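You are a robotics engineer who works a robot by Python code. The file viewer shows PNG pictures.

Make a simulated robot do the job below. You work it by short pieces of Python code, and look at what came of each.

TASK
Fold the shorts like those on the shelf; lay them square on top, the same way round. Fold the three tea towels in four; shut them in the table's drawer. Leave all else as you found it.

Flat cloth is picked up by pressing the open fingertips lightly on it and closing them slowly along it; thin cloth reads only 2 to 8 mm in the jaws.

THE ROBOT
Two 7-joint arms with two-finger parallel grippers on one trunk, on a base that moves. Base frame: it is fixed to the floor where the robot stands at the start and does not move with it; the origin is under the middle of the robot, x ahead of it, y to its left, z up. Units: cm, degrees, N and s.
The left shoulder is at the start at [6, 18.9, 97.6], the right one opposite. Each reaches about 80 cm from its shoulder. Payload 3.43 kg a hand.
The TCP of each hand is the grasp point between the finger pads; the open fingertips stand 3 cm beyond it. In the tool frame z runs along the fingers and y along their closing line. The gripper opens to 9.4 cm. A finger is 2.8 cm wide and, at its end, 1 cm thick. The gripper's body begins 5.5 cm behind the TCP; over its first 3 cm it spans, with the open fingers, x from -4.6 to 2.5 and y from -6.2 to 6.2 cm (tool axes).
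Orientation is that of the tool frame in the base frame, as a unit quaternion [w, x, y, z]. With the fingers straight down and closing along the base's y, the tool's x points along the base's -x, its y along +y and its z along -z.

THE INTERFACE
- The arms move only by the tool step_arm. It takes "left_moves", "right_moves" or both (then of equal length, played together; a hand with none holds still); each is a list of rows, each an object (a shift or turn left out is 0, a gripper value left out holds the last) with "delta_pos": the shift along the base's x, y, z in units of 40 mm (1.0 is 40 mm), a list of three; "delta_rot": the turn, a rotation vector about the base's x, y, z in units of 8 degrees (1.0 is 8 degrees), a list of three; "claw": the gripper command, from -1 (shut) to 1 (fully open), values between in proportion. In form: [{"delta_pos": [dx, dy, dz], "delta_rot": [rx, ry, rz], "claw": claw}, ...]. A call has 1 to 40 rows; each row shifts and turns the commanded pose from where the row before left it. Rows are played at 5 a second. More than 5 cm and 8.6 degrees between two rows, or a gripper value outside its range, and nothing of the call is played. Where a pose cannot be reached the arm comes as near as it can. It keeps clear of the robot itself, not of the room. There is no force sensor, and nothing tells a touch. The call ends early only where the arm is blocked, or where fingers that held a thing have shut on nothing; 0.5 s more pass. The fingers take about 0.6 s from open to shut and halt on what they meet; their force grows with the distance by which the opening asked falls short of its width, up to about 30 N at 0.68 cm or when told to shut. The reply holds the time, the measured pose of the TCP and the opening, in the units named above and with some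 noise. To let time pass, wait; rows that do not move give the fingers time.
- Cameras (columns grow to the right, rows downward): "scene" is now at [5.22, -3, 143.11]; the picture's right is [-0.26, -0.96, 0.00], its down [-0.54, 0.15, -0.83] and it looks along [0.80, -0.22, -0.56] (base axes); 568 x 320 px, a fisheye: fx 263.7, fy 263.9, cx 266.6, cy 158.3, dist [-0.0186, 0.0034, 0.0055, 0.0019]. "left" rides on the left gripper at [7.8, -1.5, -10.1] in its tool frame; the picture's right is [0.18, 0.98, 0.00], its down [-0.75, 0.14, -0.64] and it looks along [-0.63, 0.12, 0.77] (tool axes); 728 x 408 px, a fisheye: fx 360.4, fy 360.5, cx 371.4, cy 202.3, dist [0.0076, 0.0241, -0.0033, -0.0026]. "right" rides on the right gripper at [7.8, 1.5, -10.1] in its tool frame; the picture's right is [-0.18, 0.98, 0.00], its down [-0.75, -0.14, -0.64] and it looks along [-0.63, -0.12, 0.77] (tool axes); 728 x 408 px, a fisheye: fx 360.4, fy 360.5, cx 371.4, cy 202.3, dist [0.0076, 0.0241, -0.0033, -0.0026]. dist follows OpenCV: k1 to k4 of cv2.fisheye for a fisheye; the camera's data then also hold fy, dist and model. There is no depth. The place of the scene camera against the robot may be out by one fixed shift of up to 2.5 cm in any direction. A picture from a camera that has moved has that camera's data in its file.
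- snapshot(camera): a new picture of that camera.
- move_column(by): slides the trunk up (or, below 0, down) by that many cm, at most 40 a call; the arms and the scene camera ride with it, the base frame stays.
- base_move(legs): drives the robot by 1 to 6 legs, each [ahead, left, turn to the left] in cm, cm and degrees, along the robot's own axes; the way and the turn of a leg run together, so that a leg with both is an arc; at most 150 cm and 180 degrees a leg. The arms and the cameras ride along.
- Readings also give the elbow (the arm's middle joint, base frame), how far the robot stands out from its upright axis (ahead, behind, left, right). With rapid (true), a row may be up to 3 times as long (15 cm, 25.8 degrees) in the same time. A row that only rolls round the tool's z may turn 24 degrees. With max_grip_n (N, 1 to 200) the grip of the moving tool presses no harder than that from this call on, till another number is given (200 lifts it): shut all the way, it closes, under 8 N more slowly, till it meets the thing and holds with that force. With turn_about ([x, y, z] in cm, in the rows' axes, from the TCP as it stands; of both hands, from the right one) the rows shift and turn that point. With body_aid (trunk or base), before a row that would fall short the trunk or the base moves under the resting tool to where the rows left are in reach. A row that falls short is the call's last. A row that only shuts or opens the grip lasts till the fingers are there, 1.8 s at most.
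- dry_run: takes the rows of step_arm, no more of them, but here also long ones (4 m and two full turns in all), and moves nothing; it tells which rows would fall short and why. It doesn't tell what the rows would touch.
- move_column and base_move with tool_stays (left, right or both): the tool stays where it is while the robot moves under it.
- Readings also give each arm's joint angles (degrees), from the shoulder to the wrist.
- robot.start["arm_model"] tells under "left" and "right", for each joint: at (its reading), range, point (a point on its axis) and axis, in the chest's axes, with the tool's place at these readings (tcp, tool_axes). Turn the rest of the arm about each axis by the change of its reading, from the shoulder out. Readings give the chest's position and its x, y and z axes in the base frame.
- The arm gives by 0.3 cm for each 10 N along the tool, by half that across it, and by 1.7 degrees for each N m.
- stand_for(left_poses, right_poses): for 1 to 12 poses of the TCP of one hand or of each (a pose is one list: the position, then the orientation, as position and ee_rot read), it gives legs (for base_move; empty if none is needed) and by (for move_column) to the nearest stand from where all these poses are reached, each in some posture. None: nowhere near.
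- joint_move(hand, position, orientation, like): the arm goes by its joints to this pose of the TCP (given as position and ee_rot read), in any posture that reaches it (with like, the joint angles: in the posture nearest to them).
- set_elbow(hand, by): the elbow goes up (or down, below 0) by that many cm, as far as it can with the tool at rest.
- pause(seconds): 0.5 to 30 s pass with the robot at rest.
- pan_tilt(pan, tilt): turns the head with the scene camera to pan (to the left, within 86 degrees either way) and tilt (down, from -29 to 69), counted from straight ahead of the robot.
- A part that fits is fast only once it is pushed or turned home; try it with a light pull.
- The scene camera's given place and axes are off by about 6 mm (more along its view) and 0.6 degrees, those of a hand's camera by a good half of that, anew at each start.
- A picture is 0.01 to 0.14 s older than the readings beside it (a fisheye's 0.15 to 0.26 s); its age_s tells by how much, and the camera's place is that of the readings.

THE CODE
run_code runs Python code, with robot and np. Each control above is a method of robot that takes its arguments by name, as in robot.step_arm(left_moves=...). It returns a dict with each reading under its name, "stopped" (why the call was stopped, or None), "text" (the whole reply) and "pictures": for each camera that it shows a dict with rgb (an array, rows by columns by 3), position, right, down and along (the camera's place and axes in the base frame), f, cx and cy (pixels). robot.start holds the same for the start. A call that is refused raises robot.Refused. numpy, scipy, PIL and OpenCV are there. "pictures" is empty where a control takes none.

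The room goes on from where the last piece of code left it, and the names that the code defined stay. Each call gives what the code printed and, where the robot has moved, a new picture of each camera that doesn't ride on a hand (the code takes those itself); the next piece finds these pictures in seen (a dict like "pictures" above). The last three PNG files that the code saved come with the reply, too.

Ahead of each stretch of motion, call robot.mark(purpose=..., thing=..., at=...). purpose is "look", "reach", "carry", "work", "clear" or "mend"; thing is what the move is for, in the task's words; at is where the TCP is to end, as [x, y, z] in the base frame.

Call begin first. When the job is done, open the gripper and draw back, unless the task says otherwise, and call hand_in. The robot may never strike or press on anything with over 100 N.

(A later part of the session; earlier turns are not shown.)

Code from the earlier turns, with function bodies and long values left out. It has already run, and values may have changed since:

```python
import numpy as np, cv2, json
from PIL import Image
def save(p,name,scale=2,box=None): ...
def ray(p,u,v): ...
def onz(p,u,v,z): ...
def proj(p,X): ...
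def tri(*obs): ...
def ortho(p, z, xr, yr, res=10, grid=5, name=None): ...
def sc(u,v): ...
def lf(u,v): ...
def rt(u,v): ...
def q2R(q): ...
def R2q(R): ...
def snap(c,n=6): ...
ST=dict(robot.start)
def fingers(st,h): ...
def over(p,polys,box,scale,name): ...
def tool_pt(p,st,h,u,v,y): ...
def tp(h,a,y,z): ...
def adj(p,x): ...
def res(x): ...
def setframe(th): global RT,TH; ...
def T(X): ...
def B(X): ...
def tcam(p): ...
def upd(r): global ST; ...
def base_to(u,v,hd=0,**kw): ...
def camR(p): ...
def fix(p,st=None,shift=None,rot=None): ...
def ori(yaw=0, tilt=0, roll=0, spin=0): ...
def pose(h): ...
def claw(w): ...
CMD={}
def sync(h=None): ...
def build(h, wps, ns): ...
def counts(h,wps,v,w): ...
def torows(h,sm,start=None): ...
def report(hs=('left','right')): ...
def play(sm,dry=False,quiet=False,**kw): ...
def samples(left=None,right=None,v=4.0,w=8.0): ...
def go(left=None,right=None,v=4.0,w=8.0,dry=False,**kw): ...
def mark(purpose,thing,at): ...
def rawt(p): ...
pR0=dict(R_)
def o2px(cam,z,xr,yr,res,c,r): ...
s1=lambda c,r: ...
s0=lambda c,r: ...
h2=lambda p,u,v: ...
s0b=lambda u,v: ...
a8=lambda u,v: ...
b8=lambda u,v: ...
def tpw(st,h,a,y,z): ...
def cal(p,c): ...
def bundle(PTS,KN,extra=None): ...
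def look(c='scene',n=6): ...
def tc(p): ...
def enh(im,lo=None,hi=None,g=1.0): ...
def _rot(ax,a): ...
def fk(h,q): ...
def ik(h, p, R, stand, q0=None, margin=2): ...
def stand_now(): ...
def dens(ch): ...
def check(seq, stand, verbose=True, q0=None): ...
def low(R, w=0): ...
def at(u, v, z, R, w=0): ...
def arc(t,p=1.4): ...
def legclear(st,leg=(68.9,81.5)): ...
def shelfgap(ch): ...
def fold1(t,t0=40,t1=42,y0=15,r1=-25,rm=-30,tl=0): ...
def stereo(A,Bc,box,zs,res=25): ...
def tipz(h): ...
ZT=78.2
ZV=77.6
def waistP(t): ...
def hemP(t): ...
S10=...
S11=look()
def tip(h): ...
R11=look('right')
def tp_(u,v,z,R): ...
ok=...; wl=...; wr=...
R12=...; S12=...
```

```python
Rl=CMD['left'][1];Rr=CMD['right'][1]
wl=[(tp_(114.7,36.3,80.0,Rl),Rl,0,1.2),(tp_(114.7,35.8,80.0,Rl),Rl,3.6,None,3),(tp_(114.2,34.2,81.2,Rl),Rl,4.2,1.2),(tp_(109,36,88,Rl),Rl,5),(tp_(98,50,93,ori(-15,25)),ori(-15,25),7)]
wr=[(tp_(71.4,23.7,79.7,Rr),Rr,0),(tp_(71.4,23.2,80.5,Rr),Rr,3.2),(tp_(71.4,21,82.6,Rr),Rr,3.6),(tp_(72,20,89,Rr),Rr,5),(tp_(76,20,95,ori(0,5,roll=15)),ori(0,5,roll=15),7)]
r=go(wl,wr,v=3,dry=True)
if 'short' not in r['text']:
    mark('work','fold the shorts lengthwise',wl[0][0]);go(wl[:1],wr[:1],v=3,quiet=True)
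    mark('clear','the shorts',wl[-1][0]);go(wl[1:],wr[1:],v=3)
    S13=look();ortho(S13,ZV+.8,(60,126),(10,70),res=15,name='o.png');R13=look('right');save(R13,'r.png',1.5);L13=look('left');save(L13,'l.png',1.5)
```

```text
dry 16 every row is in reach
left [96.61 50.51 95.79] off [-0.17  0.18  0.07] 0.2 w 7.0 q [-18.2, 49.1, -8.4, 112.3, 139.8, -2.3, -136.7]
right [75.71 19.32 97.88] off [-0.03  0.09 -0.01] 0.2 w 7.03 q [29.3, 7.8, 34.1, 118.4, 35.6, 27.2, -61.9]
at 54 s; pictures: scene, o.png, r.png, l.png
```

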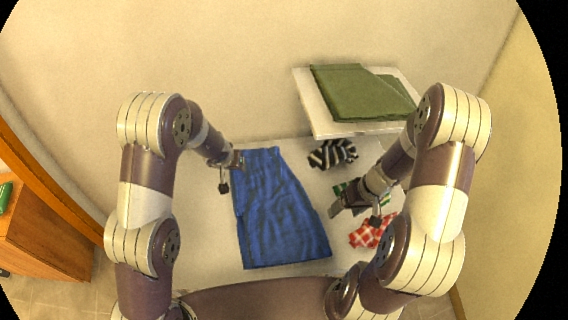

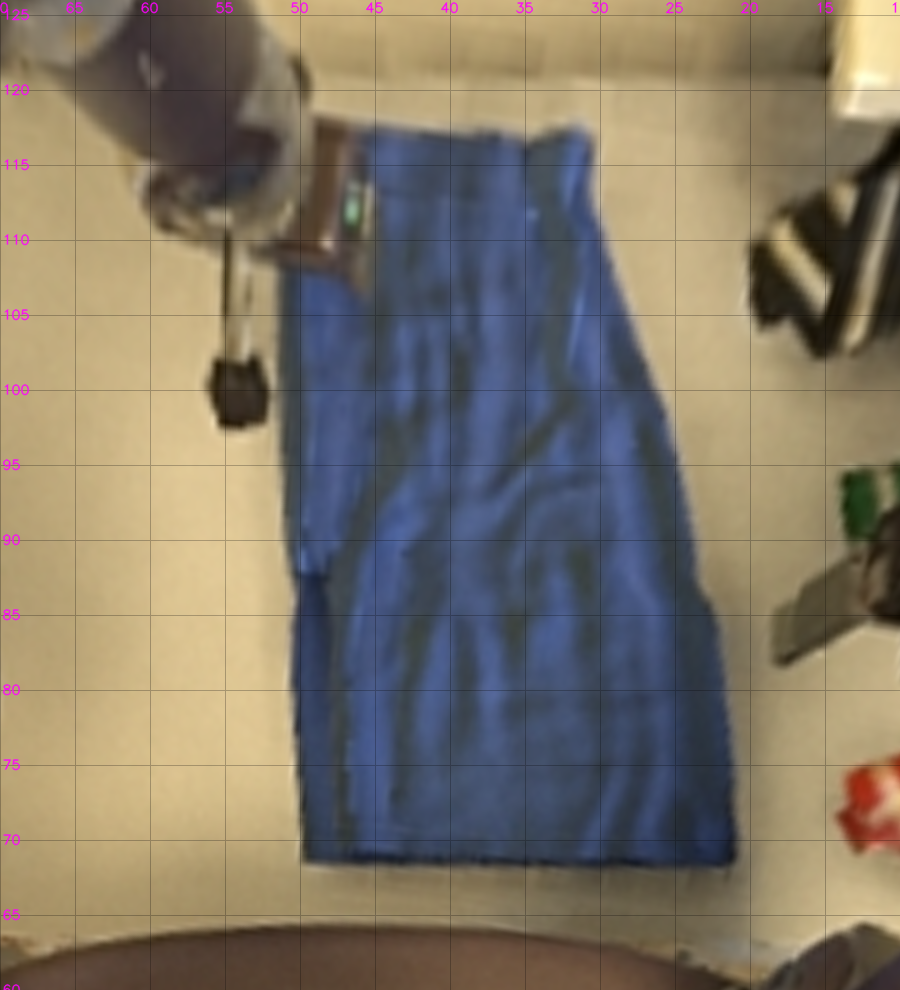

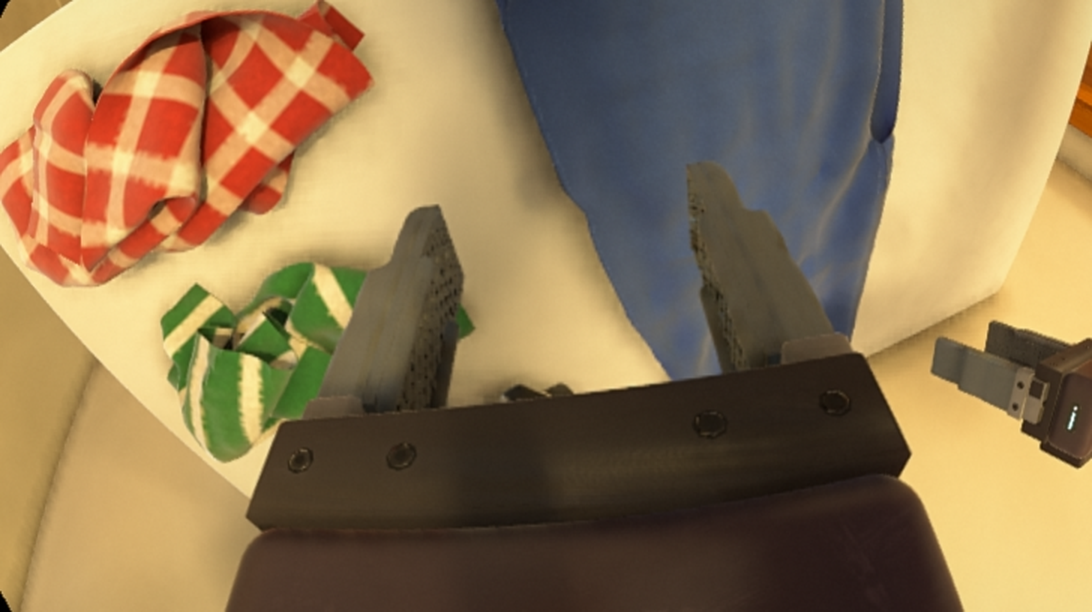

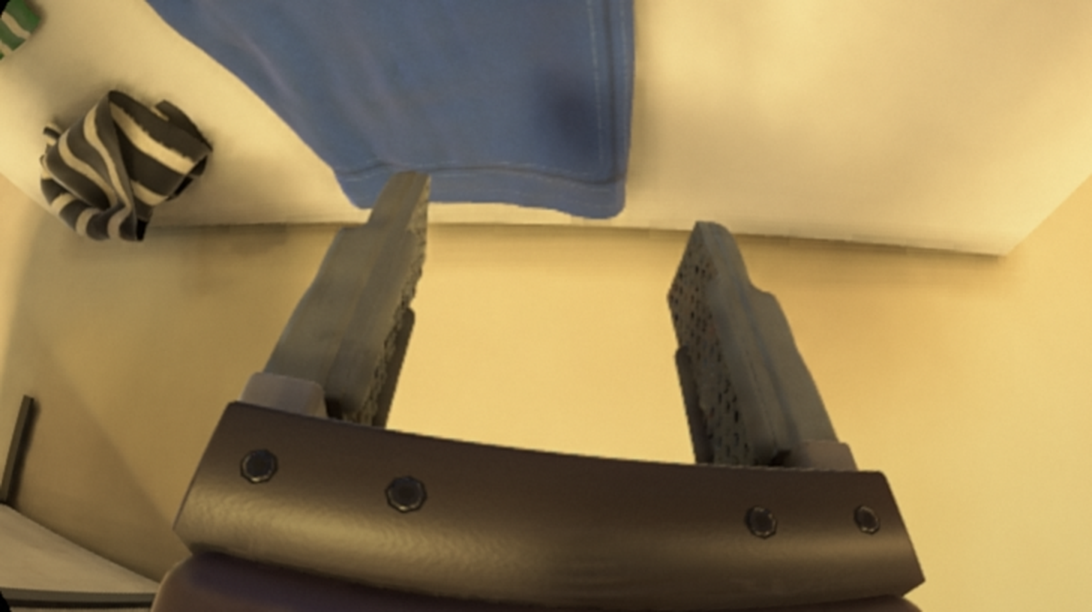

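```python
print('right wall',onz(tc(pR0),400/2,450/2,0).round(0),onz(tc(pR0),290/2,60/2,0).round(0))
stC=(35,38,0,134.5);stD=(39.5,7.5,0,134.5)
def pairP(u,vl,vr,z,tilt,roll,yaw=0):
    Rl=ori(-yaw,tilt,roll=-roll);Rr=ori(yaw,tilt,roll=roll);return (tp_(u,vl,z,Rl),Rl),(tp_(u,vr,z,Rr),Rr)
Q0={'left':[-10,50,10,70,0,30,0],'right':[10,50,10,70,0,30,0]}
sq=[pairP(92,47,29,79,18,10),pairP(89,47,29,90,35,10),pairP(85,47,29,104,45,10),pairP(85,47,29,120,45,10),pairP(88,47,29,142,50,10)]
print(check({'left':[s[0] for s in sq],'right':[s[1] for s in sq]},stC,True,Q0))
print([round(shelfgap(ik('right',*s[1],stC,Q0['right'])[2]),1) for s in sq])
sq=[pairP(u,16.5,-1.5,z,t,10) for u,z,t in[(93,142,50),(118,142,58),(110,132,60),(102,125,62),(94,118.5,65),(86,120,65)]]
print(check({'left':[s[0] for s in sq],'right':[s[1] for s in sq]},stD,True,Q0),legclear(stD,(67.6,-11.1)))
```

```text
right wall [123. -82.  -0.] [ 42. -79.   0.]
0 l e0.0 [-8, 93, 28, 29, 34, 13, -22] r e0.0 [-8, 93, 30, 27, 32, 13, -21] gap 18
1 l e0.9 [-11, 51, 93, 4, 148, 4, -134] r e0.9 [-11, 51, 93, 4, 148, 4, -133] gap 18
2 l e2.4 [-8, 4, 93, 63, 162, 24, -151] r e2.4 [-8, 4, 93, 63, 162, 24, -151] gap 19
3 l e5.8 [-15, -16, 93, 57, 121, -6, -103] r e5.8 [-15, -16, 93, 57, 121, -7, -103] gap 16
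4 l e0.0 [-14, 4, -4, 118, 159, -13, -143] r e0.0 [-14, 4, -4, 118, 159, -13, -143] gap 18
(5.77, np.float64(15.8))
[np.float64(9.2), np.float64(12.6), np.float64(8.3), np.float64(8.4), np.float64(28.9)]
0 l e0.0 [-14, -4, 12, 108, -17, 14, 33] r e0.0 [-14, -3, 10, 109, -18, 14, 34] gap 18
1 l e0.0 [-8, 50, -3, 49, -4, 26, 17] r e0.0 [-8, 50, -5, 49, -4, 26, 17] gap 18
2 l e0.0 [-10, 26, 23, 78, 29, -8, -15] r e0.0 [-10, 26, 21, 79, 28, -8, -14] gap 18
3 l e0.0 [-12, 11, 45, 88, 14, -28, 2] r e0.0 [-13, 12, 44, 89, 14, -28, 3] gap 18
4 l e0.0 [-17, 8, 59, 98, 14, -50, 7] r e0.0 [-17, 9, 57, 100, 14, -51, 7] gap 18
5 l e0.0 [-23, -6, 63, 114, 20, -57, 8] r e0.0 [-23, -4, 61, 116, 20, -58, 8] gap 18
(0.02, np.float64(18.0)) -0.10000000000000586
at 54 s; pictures: none, as the robot has not moved
```

```python
UM=91.7
Rl=ori(0,18,roll=-8);Rr=ori(0,18,roll=8)
preL=at(UM,49,ZT+6,Rl,6.5);preR=at(UM,27,ZT+6,Rr,6.5)
mark('reach','both sides of the shorts at mid length',preL)
base_to(35,38);upd(robot.move_column(by=18));sync();print(stand_now());report()
wl=[((CMD['left'][0]*.5+preL*.5),ori(-6,20,roll=-3),6.5),(preL,Rl,6.5)]
wr=[([78,22,98],ori(0,14,roll=10),6.5),(preR,Rr,6.5)]
r=go(left=wl,dry=True);r=go(right=wr,dry=True)
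```

```text
base [35.  37.8  0. ] 0.1 None
(np.float64(35.13090097118228), np.float64(37.444906154949614), np.float64(-0.08735495810567419), np.float64(134.7))
left [ 87.92  41.43 113.66] off [0. 0. 0.] 0.0 w 7.0 q [-18.2, 49.5, -8.8, 112.4, 140.6, -2.3, -137.5]
right [ 66.98  10.25 115.79] off [0. 0. 0.] 0.0 w 7.03 q [29.4, 7.6, 34.6, 118.2, 35.7, 27.2, -62.0]
dry 8 every row is in reach
dry 12 every row is in reach
at 59 s; pictures: scene
```

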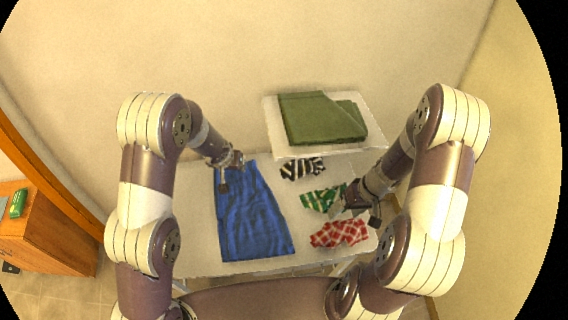

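```python
S14=look();ortho(S14,ZV+.8,(60,126),(10,70),res=15,name='o.png');ortho(S14,115.3,(85,126),(-20,32),res=18,name='o2.png')
Rl=ori(0,25,roll=-8);Rr=ori(0,25,roll=8)
preL=at(UM-2,49,ZT+5,Rl,6.5);preR=at(UM-2,27,ZT+5,Rr,6.5)
wl=[((CMD['left'][0]*.45+preL*.55),ori(-6,23,roll=-3),6.5),(preL,Rl,6.5)]
wr=[([77,21,97],ori(0,20,roll=10),6.5),(preR,Rr,6.5)]
sm=samples(wl,wr)
q=None;g=[]
for p_,R__,_ in sm['right']:
    q,e,ch=ik('right',p_,R__,stand_now(),q);g.append(round(shelfgap(ch),1))
print(g)
r=play(sm,dry=True)
if 'short' not in r['text']:
    play(sm)
    L15=look('left');R15=look('right');a=ortho(L15,ZV+.8,(82,104),(40,58),res=30,grid=2);b=ortho(R15,ZV+.8,(82,104),(17,35),res=30,grid=2);Image.fromarray(np.hstack([a,b])).save('h.png')
```

```text
[np.float64(20.5), np.float64(19.1), np.float64(18.1), np.float64(17.3), np.float64(16.8), np.float64(16.6), np.float64(15.3), np.float64(14.2), np.float64(13.1), np.float64(12.1), np.float64(11.2)]
dry 11 every row is in reach
left [88.37 49.38 87.11] off [-0.07 -0.    0.04] 0.1 w 6.4 q [-6.6, 62.4, 61.9, 33.3, 128.2, 5.6, -118.8]
right [88.38 26.63 87.11] off [-0.05  0.01  0.04] 0.4 w 6.4 q [-8.1, 62.3, 64.0, 29.9, 122.7, 4.2, -112.3]
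at 63 s; pictures: scene, o.png, o2.png, h.png
```

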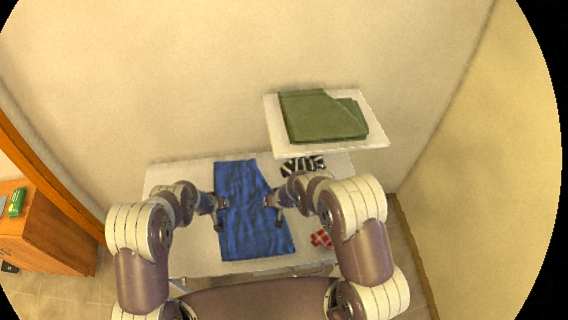

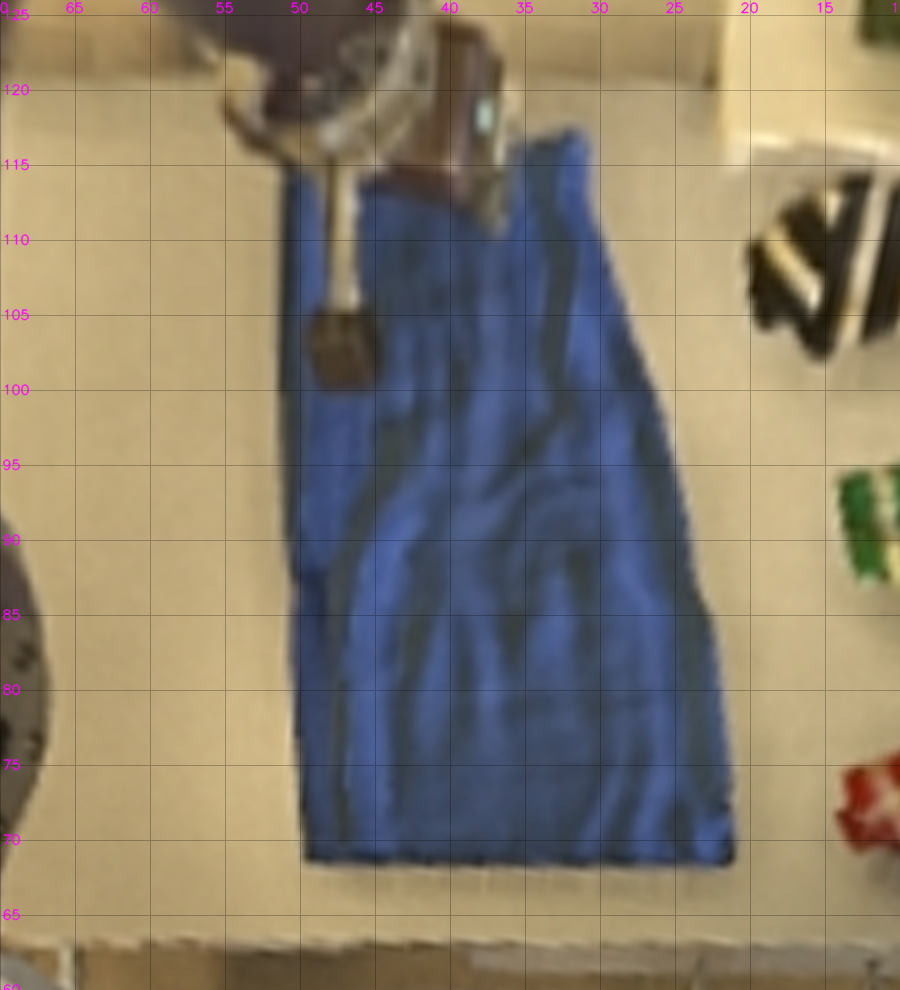

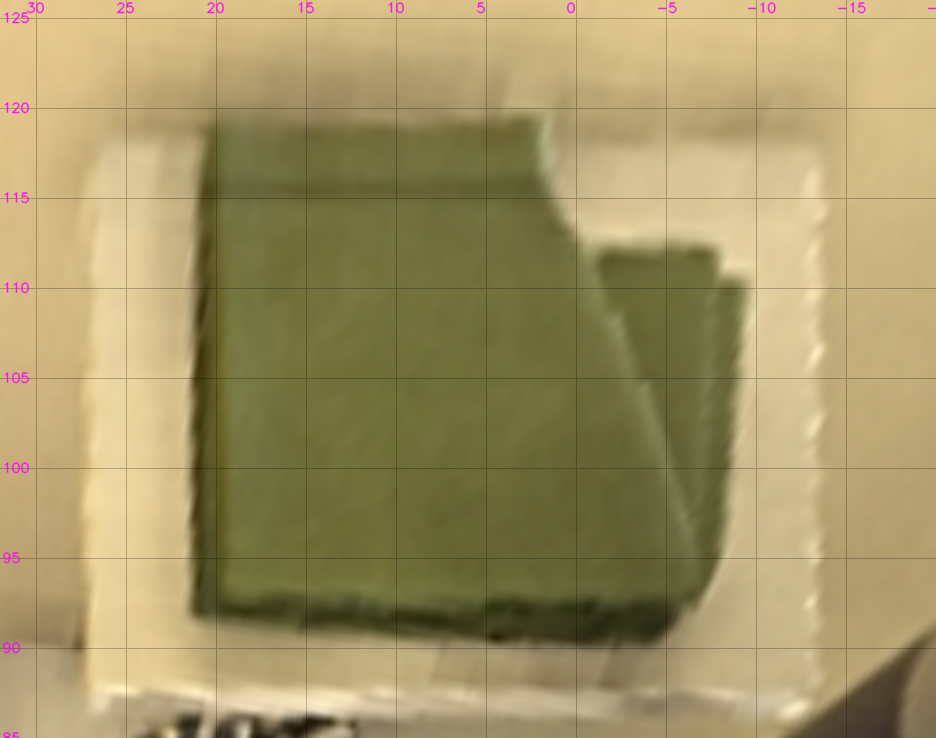

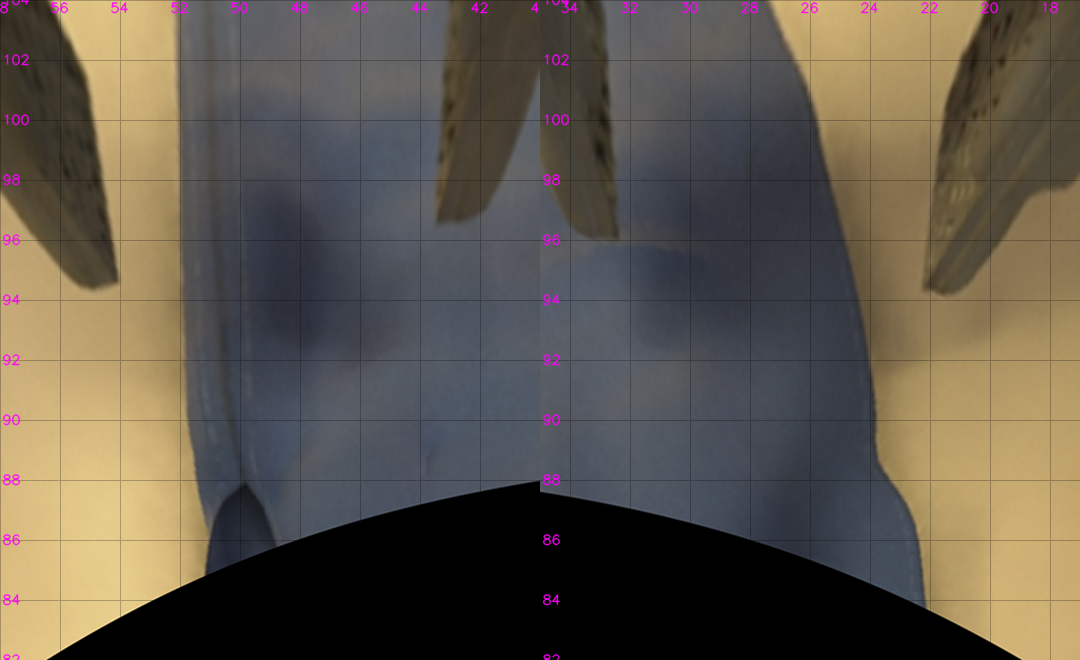

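```python
def press(tg,z0=78.5,zmin=77.2,step=.3,thr=.13,v=1.5):
    # tg: {hand:(u,v,R,w)}; lower until the height reading lags
    z={h:z0 for h in tg};done={h:False for h in tg}
    while True:
        go(**{h:[(at(tg[h][0],tg[h][1],z[h],tg[h][2],tg[h][3]),tg[h][2],tg[h][3])] for h in tg},v=v,quiet=True)
        for h in tg:
            off=pose(h)[0]-CMD[h][0];print(h,round(z[h],2),round(tipz(h),2),off.round(2),end=' | ')
            if off[2]>thr or z[h]-step<zmin-1e-6:done[h]=True
            if not done[h]:z[h]-=step
        print()
        if all(done.values()):return z
zc=press({'left':(91.2,49.6,Rl,6),'right':(91.5,26.2,Rr,6)},z0=78.3)
L16=look('left');R16=look('right');Image.fromarray(np.vstack([L16['rgb'],R16['rgb']])).resize((1092,1224),Image.LANCZOS).save('h.png')
```

```text
left 78.3 78.31 [-0.04 -0.03  0.01] | right 78.3 78.38 [-0.06 -0.01  0.06] | 
left 78.0 78.04 [-0.14  0.04  0.04] | right 78.0 78.28 [-0.02  0.01  0.27] | 
left 77.7 77.7 [-0.03 -0.07  0.  ] | right 78.0 78.28 [-0.01  0.01  0.26] | 
left 77.4 77.53 [-0.1  -0.01  0.13] | right 78.0 78.29 [-0.01  0.01  0.27] |
at 66 s; pictures: scene, h.png
```

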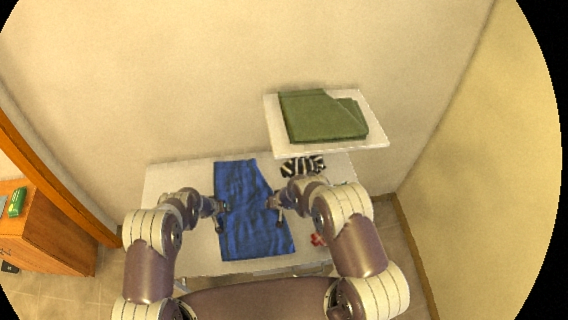

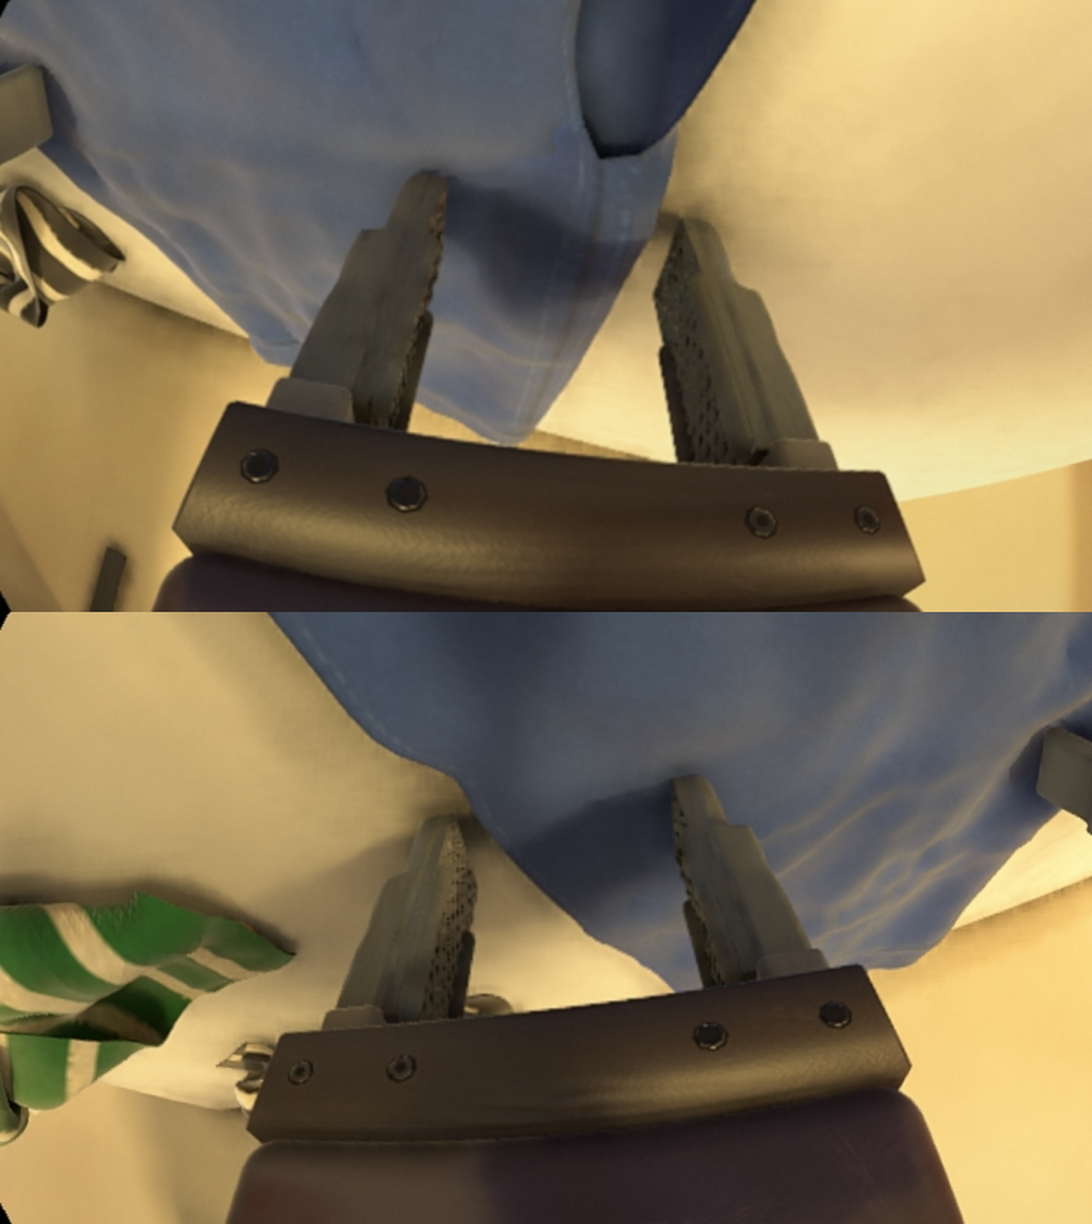

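```python
Rl2=ori(0,25,roll=-14);Rr2=ori(0,25,roll=14)
wl=[(at(91.2,47.7,77.45,Rl2,1.6),Rl2,1.6,None,8),(None,None,0,None,2)]
wr=[(at(91.5,28.1,78.15,Rr2,1.6),Rr2,1.6,None,8),(None,None,0,None,2)]
mark('reach','both sides of the shorts at mid length',wl[0][0]);go(wl,wr)
def both(name='h.png',sc=1.5):
    a=look('left');b=look('right');im=Image.fromarray(np.vstack([a['rgb'],b['rgb']]));im.resize((int(im.width*sc),int(im.height*sc)),Image.LANCZOS).save(name);return a,b
L17,R17=both()
```

```text
left [89.92 48.31 81.35] off [-0.01 -0.05  0.25] 0.3 w 0.8 q [-5.0, 86.1, 35.8, 37.5, 119.4, 12.3, -109.2]
right [90.26 27.38 81.98] off [ 0.03 -0.06  0.18] 0.3 w 0.73 q [-6.2, 84.3, 38.2, 35.4, 116.4, 10.9, -105.4]
at 73 s; pictures: scene, h.png
```

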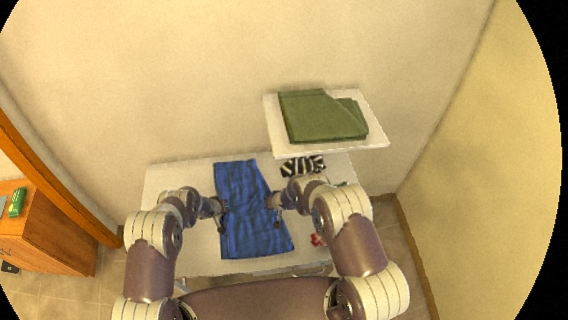

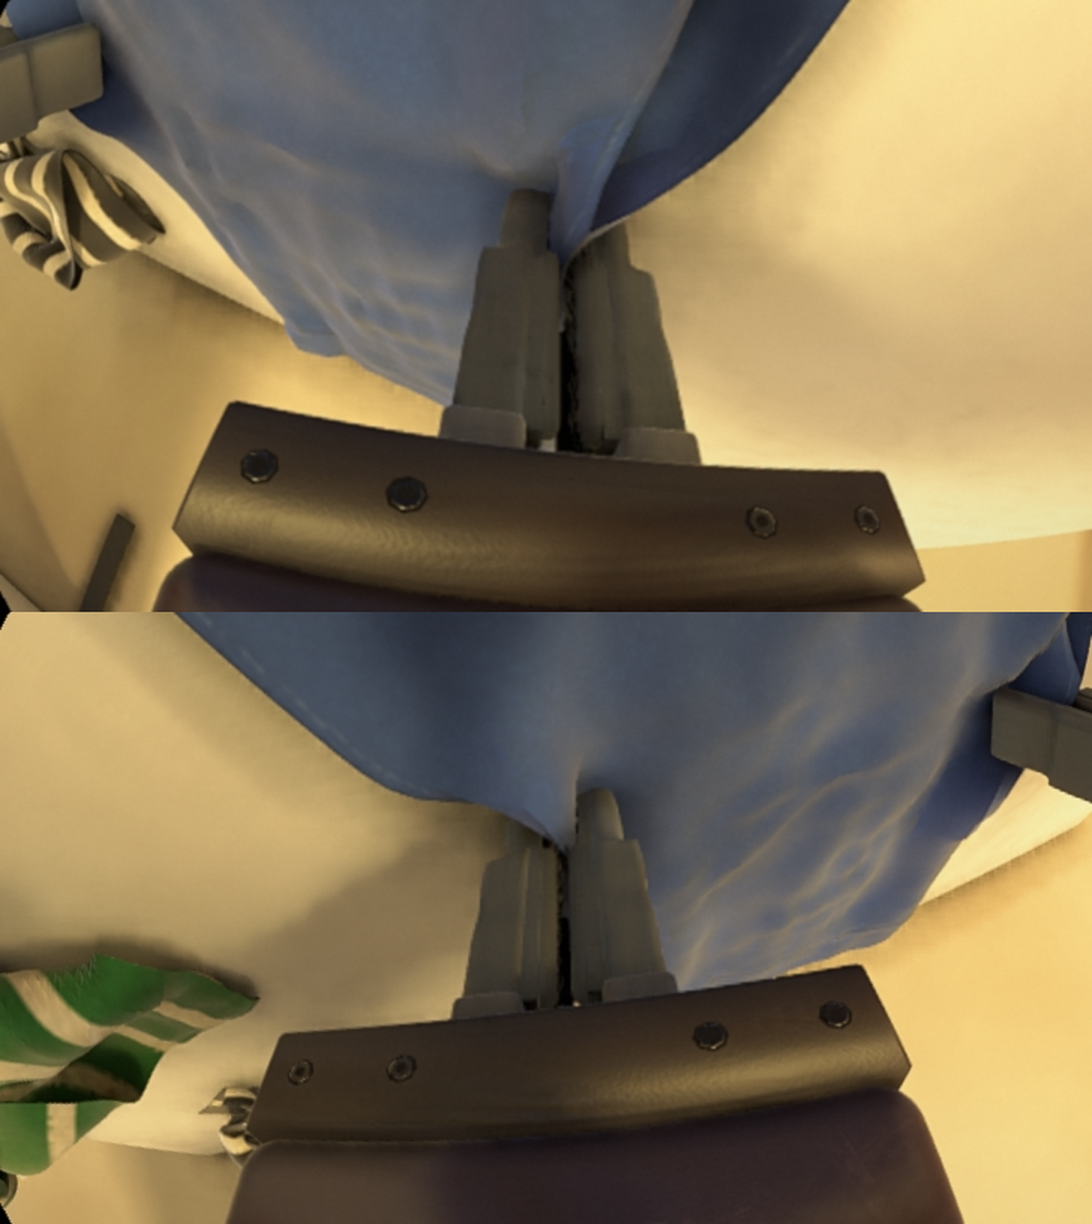

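```python
def pairW(u,vc,z,tilt,roll,yaw=0,d=19.7,w=0):
    Rl=ori(-yaw,tilt,roll=-roll);Rr=ori(yaw,tilt,roll=roll)
    return (tp_(u,vc+d/2,z-.35,Rl),Rl,w),(tp_(u+.3,vc-d/2,z+.35,Rr),Rr,w)
sq=[pairW(89.5,37.9,86,25,18),pairW(85,37.9,98,25,22),pairW(83,37.9,109,25,24)]
wl=[s[0] for s in sq];wr=[s[1] for s in sq]
sm=samples(wl,wr,v=2.5);q=None;g=[]
for p_,R__,_ in sm['right']:
    q,e,ch=ik('right',p_,R__,stand_now(),q);g.append(round(shelfgap(ch),1))
print(np.array(g))
r=play(sm,dry=True)
if 'short' not in r['text']:
    mark('work','fold the shorts crosswise by lifting the middle',wl[-1][0]);play(sm)
    L18,R18=both();S18=look();save(S18,'s.png',5,(170,120,370,290))
```

```text
[11.2 10.8 10.6 10.4 10.2 10.   9.9  9.7  9.5  8.8  8.2  7.6  6.9  6.5]
dry 14 every row is in reach
left [ 81.62  48.84 111.18] off [-0.11 -0.01  0.05] 0.4 w 0.66 q [-0.2, 12.3, 57.3, 90.8, 109.1, 22.4, -99.4]
right [ 81.95  26.92 111.94] off [-0.08 -0.03  0.11] 0.5 w 0.63 q [-1.5, 11.2, 57.3, 90.3, 106.7, 21.6, -95.9]
at 78 s; pictures: scene, h.png, s.png
```

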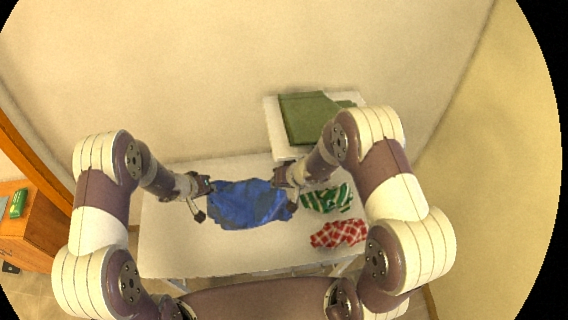

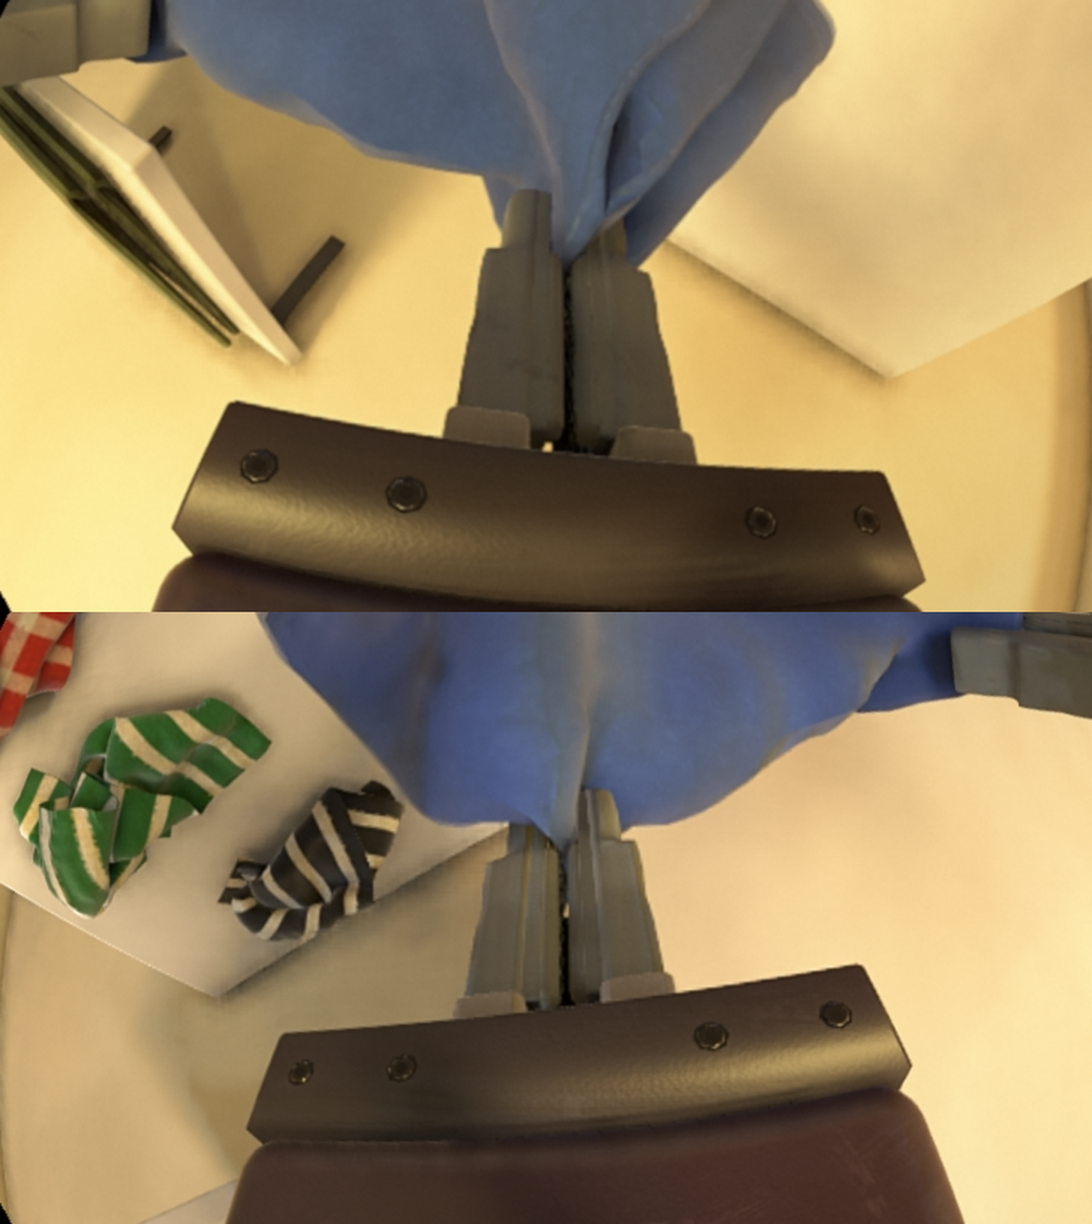

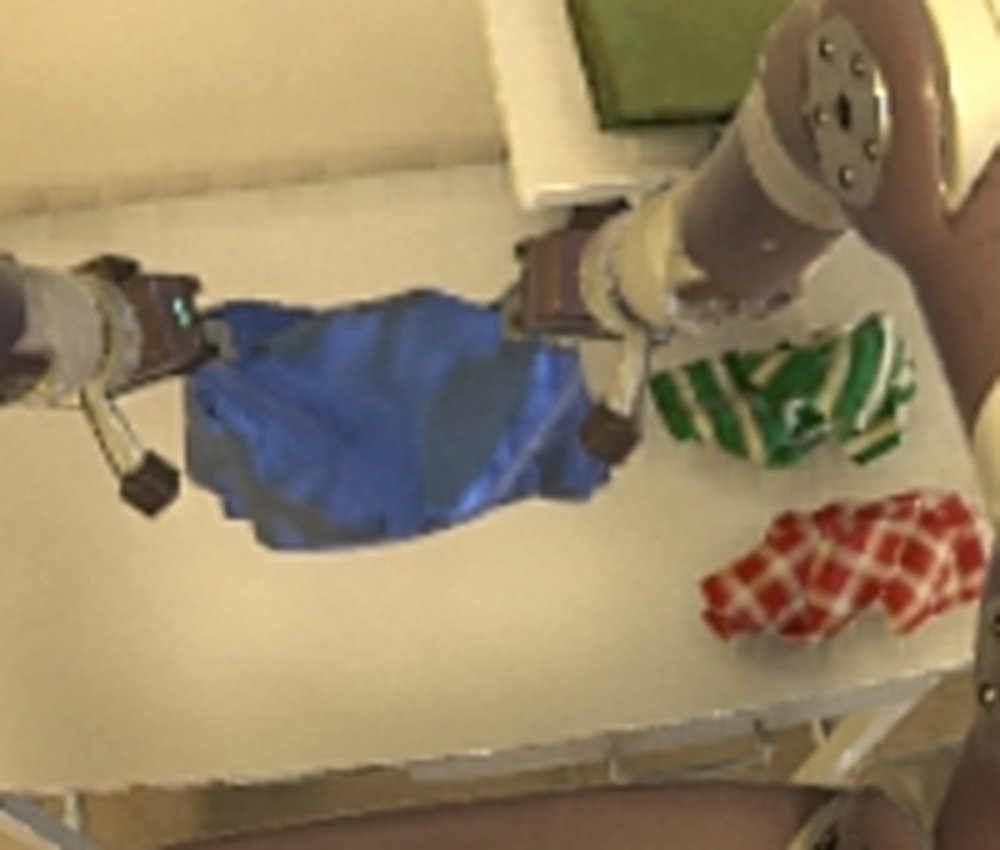

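```python
sq=[pairW(83,37.9,120,30,26,2,20.2),pairW(84,37.9,134,42,24,6,20.5),pairW(87,37.9,146.5,52,20,10,20.5)]
wl=[s[0] for s in sq];wr=[s[1] for s in sq]
sm=samples(wl,wr,v=3.2)
r=play(sm,dry=True)
if 'short' not in r['text']:
    mark('carry','the folded shorts to the shelf',[90,18,148]);play(sm)
    st=stand_now();base_to(39.3,st[1]-30.6);sync();print(stand_now());report();print(tip('left'),tip('right'))
    L19,R19=both();S19=look();save(S19,'s.png',4,(130,20,430,260))
```

```text
dry 13 every row is in reach
left [ 84.82  49.17 147.84] off [ 0.03 -0.02 -0.05] 0.4 w 0.66 q [-0.4, -5.6, 6.2, 111.4, 53.0, 24.9, -40.0]
right [ 85.1   26.62 148.77] off [ 0.02 -0.    0.18] 0.3 w 0.63 q [-1.7, -5.4, 6.4, 109.0, 49.0, 25.5, -35.1]
base [39.2  6.2  0. ] -0.7 None
(np.float64(39.2104393237552), np.float64(6.383787906729921), np.float64(-0.5065426178965625), np.float64(134.93))
left [ 88.96  17.57 147.83] off [0. 0. 0.] 0.0 w 0.66 q [-0.5, -5.7, 6.2, 111.5, 53.0, 24.8, -39.9]
right [ 89.19  -4.95 148.66] off [0. 0. 0.] 0.0 w 0.63 q [-1.8, -5.4, 6.4, 109.0, 48.8, 25.3, -35.0]
[ 91.18502673  16.52664661 146.10646976] [ 91.42371132  -3.93348993 146.93211143]
at 87 s; pictures: scene, h.png, s.png
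```

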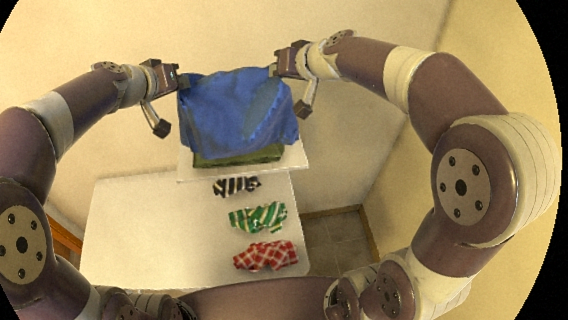

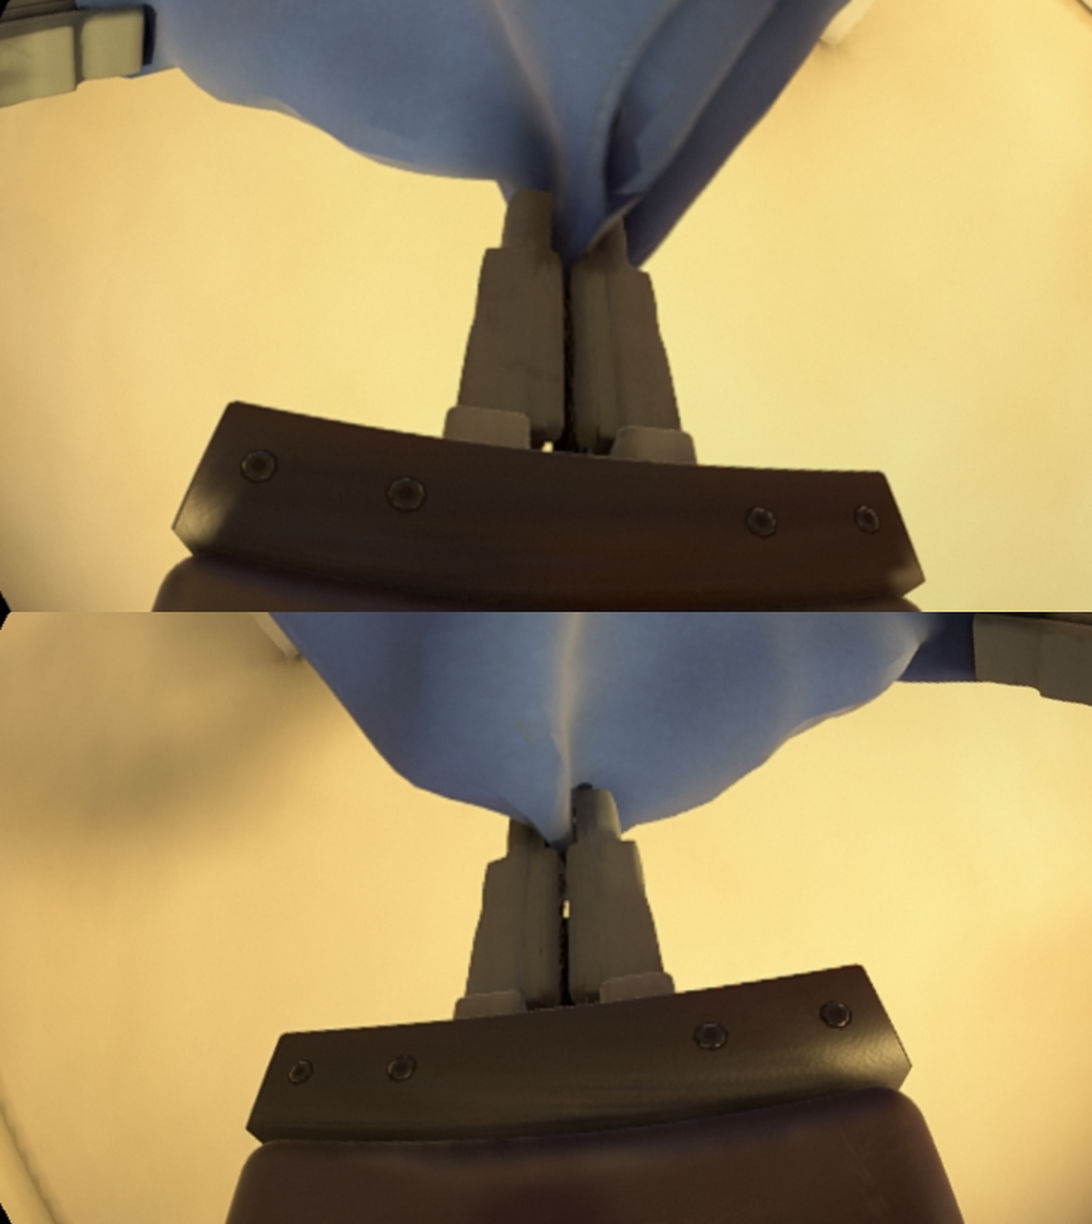

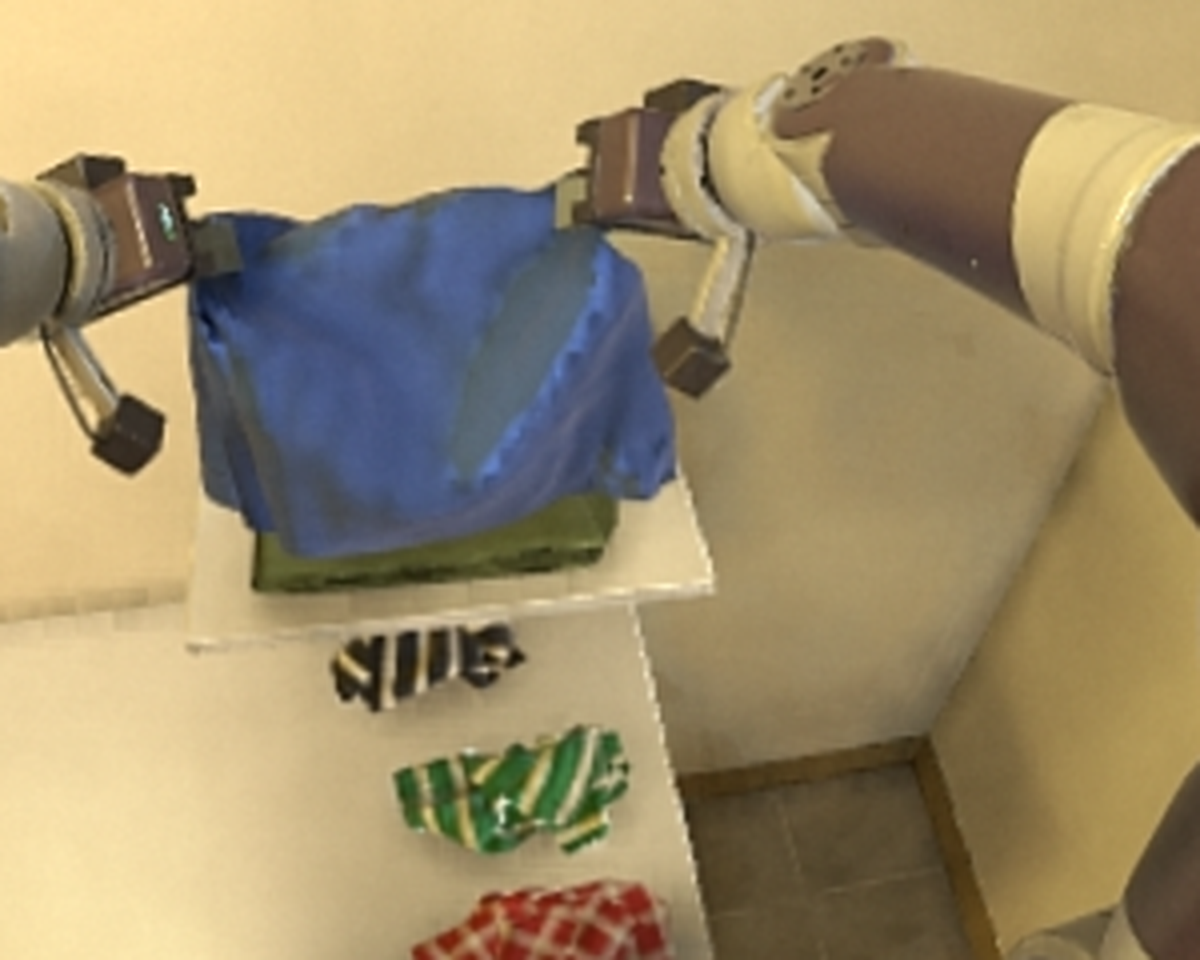

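```python
def tfingers(h): return [T(x) for x in fingers(ST,h)]
over(S19,tfingers('left')+tfingers('right')+[np.array([[92.3,20.8,115.3],[92.3,-7,115.3],[119,2,115.3],[119,20.5,115.3]]),np.array([[89.6,27.1,113.1],[89.5,-15.2,113.1]])],(160,50,320,195),7,'a.png')
def pw(u,z,tilt,roll,yaw,d=20.5,w=0,vc=6.5): return pairW(u,vc,z,tilt,roll,yaw,d,w)
sq=[pw(104,147.5,56,20,8),pw(118.6,145.5,60,20,6),pw(116.2,138.8,58,20,8),pw(108,132,56,20,10),pw(100,125.5,55,20,12),pw(93.6,118.7,55,20,12)]
wl=[s[0] for s in sq];wr=[s[1] for s in sq]
r=go(wl,wr,v=3,dry=True)
```

```text
dry 25 every row is in reach
at 88 s; pictures: scene, a.png
```

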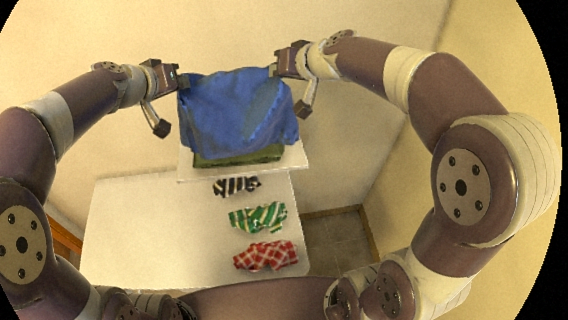

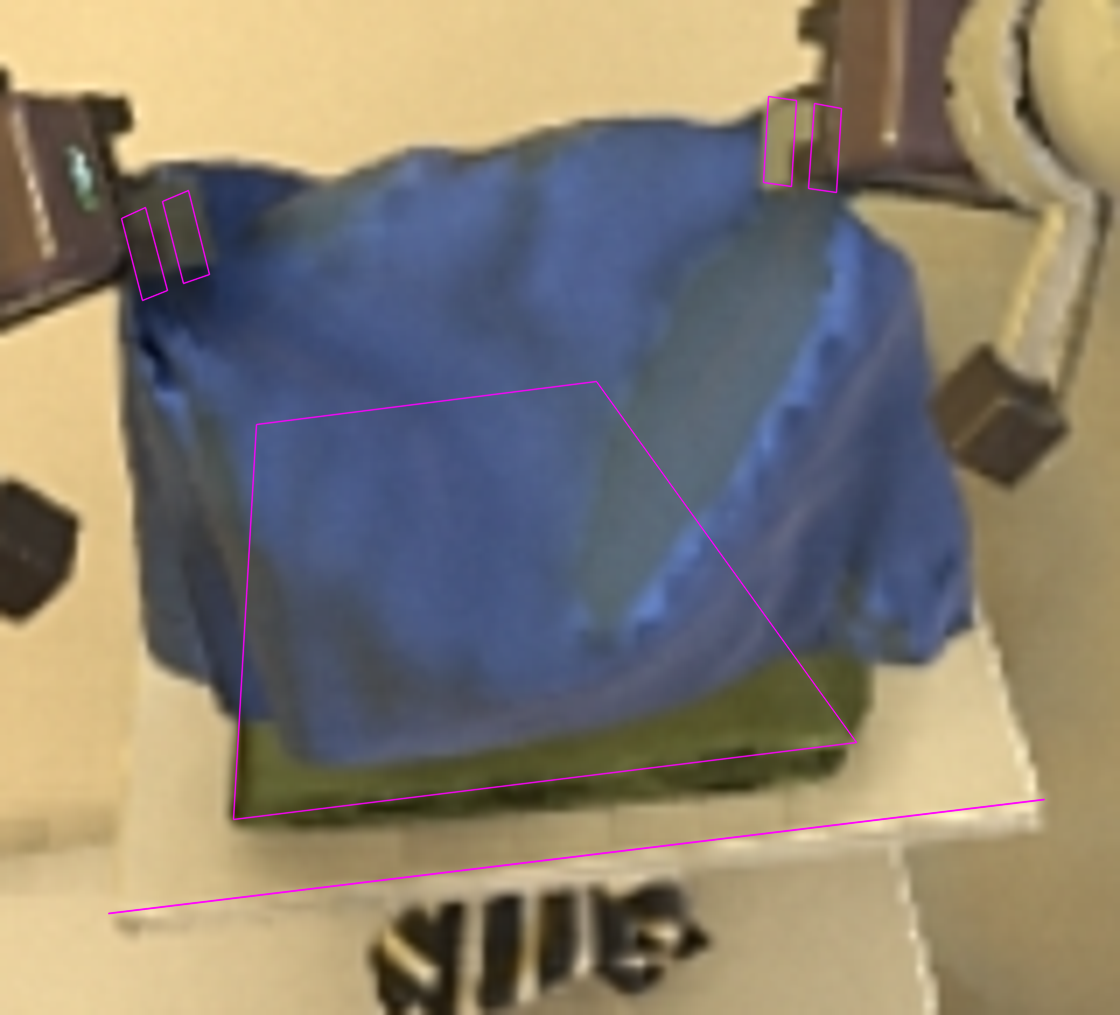

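```python
sq=[pw(104,147.5,56,20,8),pw(118.2,145.5,60,20,6),pw(115.8,138.8,58,20,8),pw(107.5,132,56,20,10),pw(100,125.5,55,20,12),pw(94.2,119.6,55,20,12)]
wl=[s[0] for s in sq];wr=[s[1] for s in sq]
wl[1]=wl[1]+(2.5,);wl[2]=wl[2]+(1.5,)
for i in(3,4,5):wl[i]=wl[i]+(2.2,)
mark('carry','the folded shorts onto the pile',wl[-1][0]);go(wl,wr,v=3)
L20,R20=both();S20=look();save(S20,'s.png',6,(150,70,350,210));ortho(S20,117,(85,126),(-20,32),res=18,name='o.png');
```

```text
left [ 91.8   17.92 120.97] off [-0.11  0.09  0.1 ] 0.4 w 0.66 q [0.8, -8.6, 76.8, 80.0, 134.7, 31.4, -129.7]
right [ 92.09  -4.86 121.66] off [-0.13 -0.03  0.09] 0.2 w 0.63 q [-0.8, -7.8, 74.9, 79.9, 134.0, 30.1, -128.5]
at 95 s; pictures: scene, h.png, s.png, o.png
```

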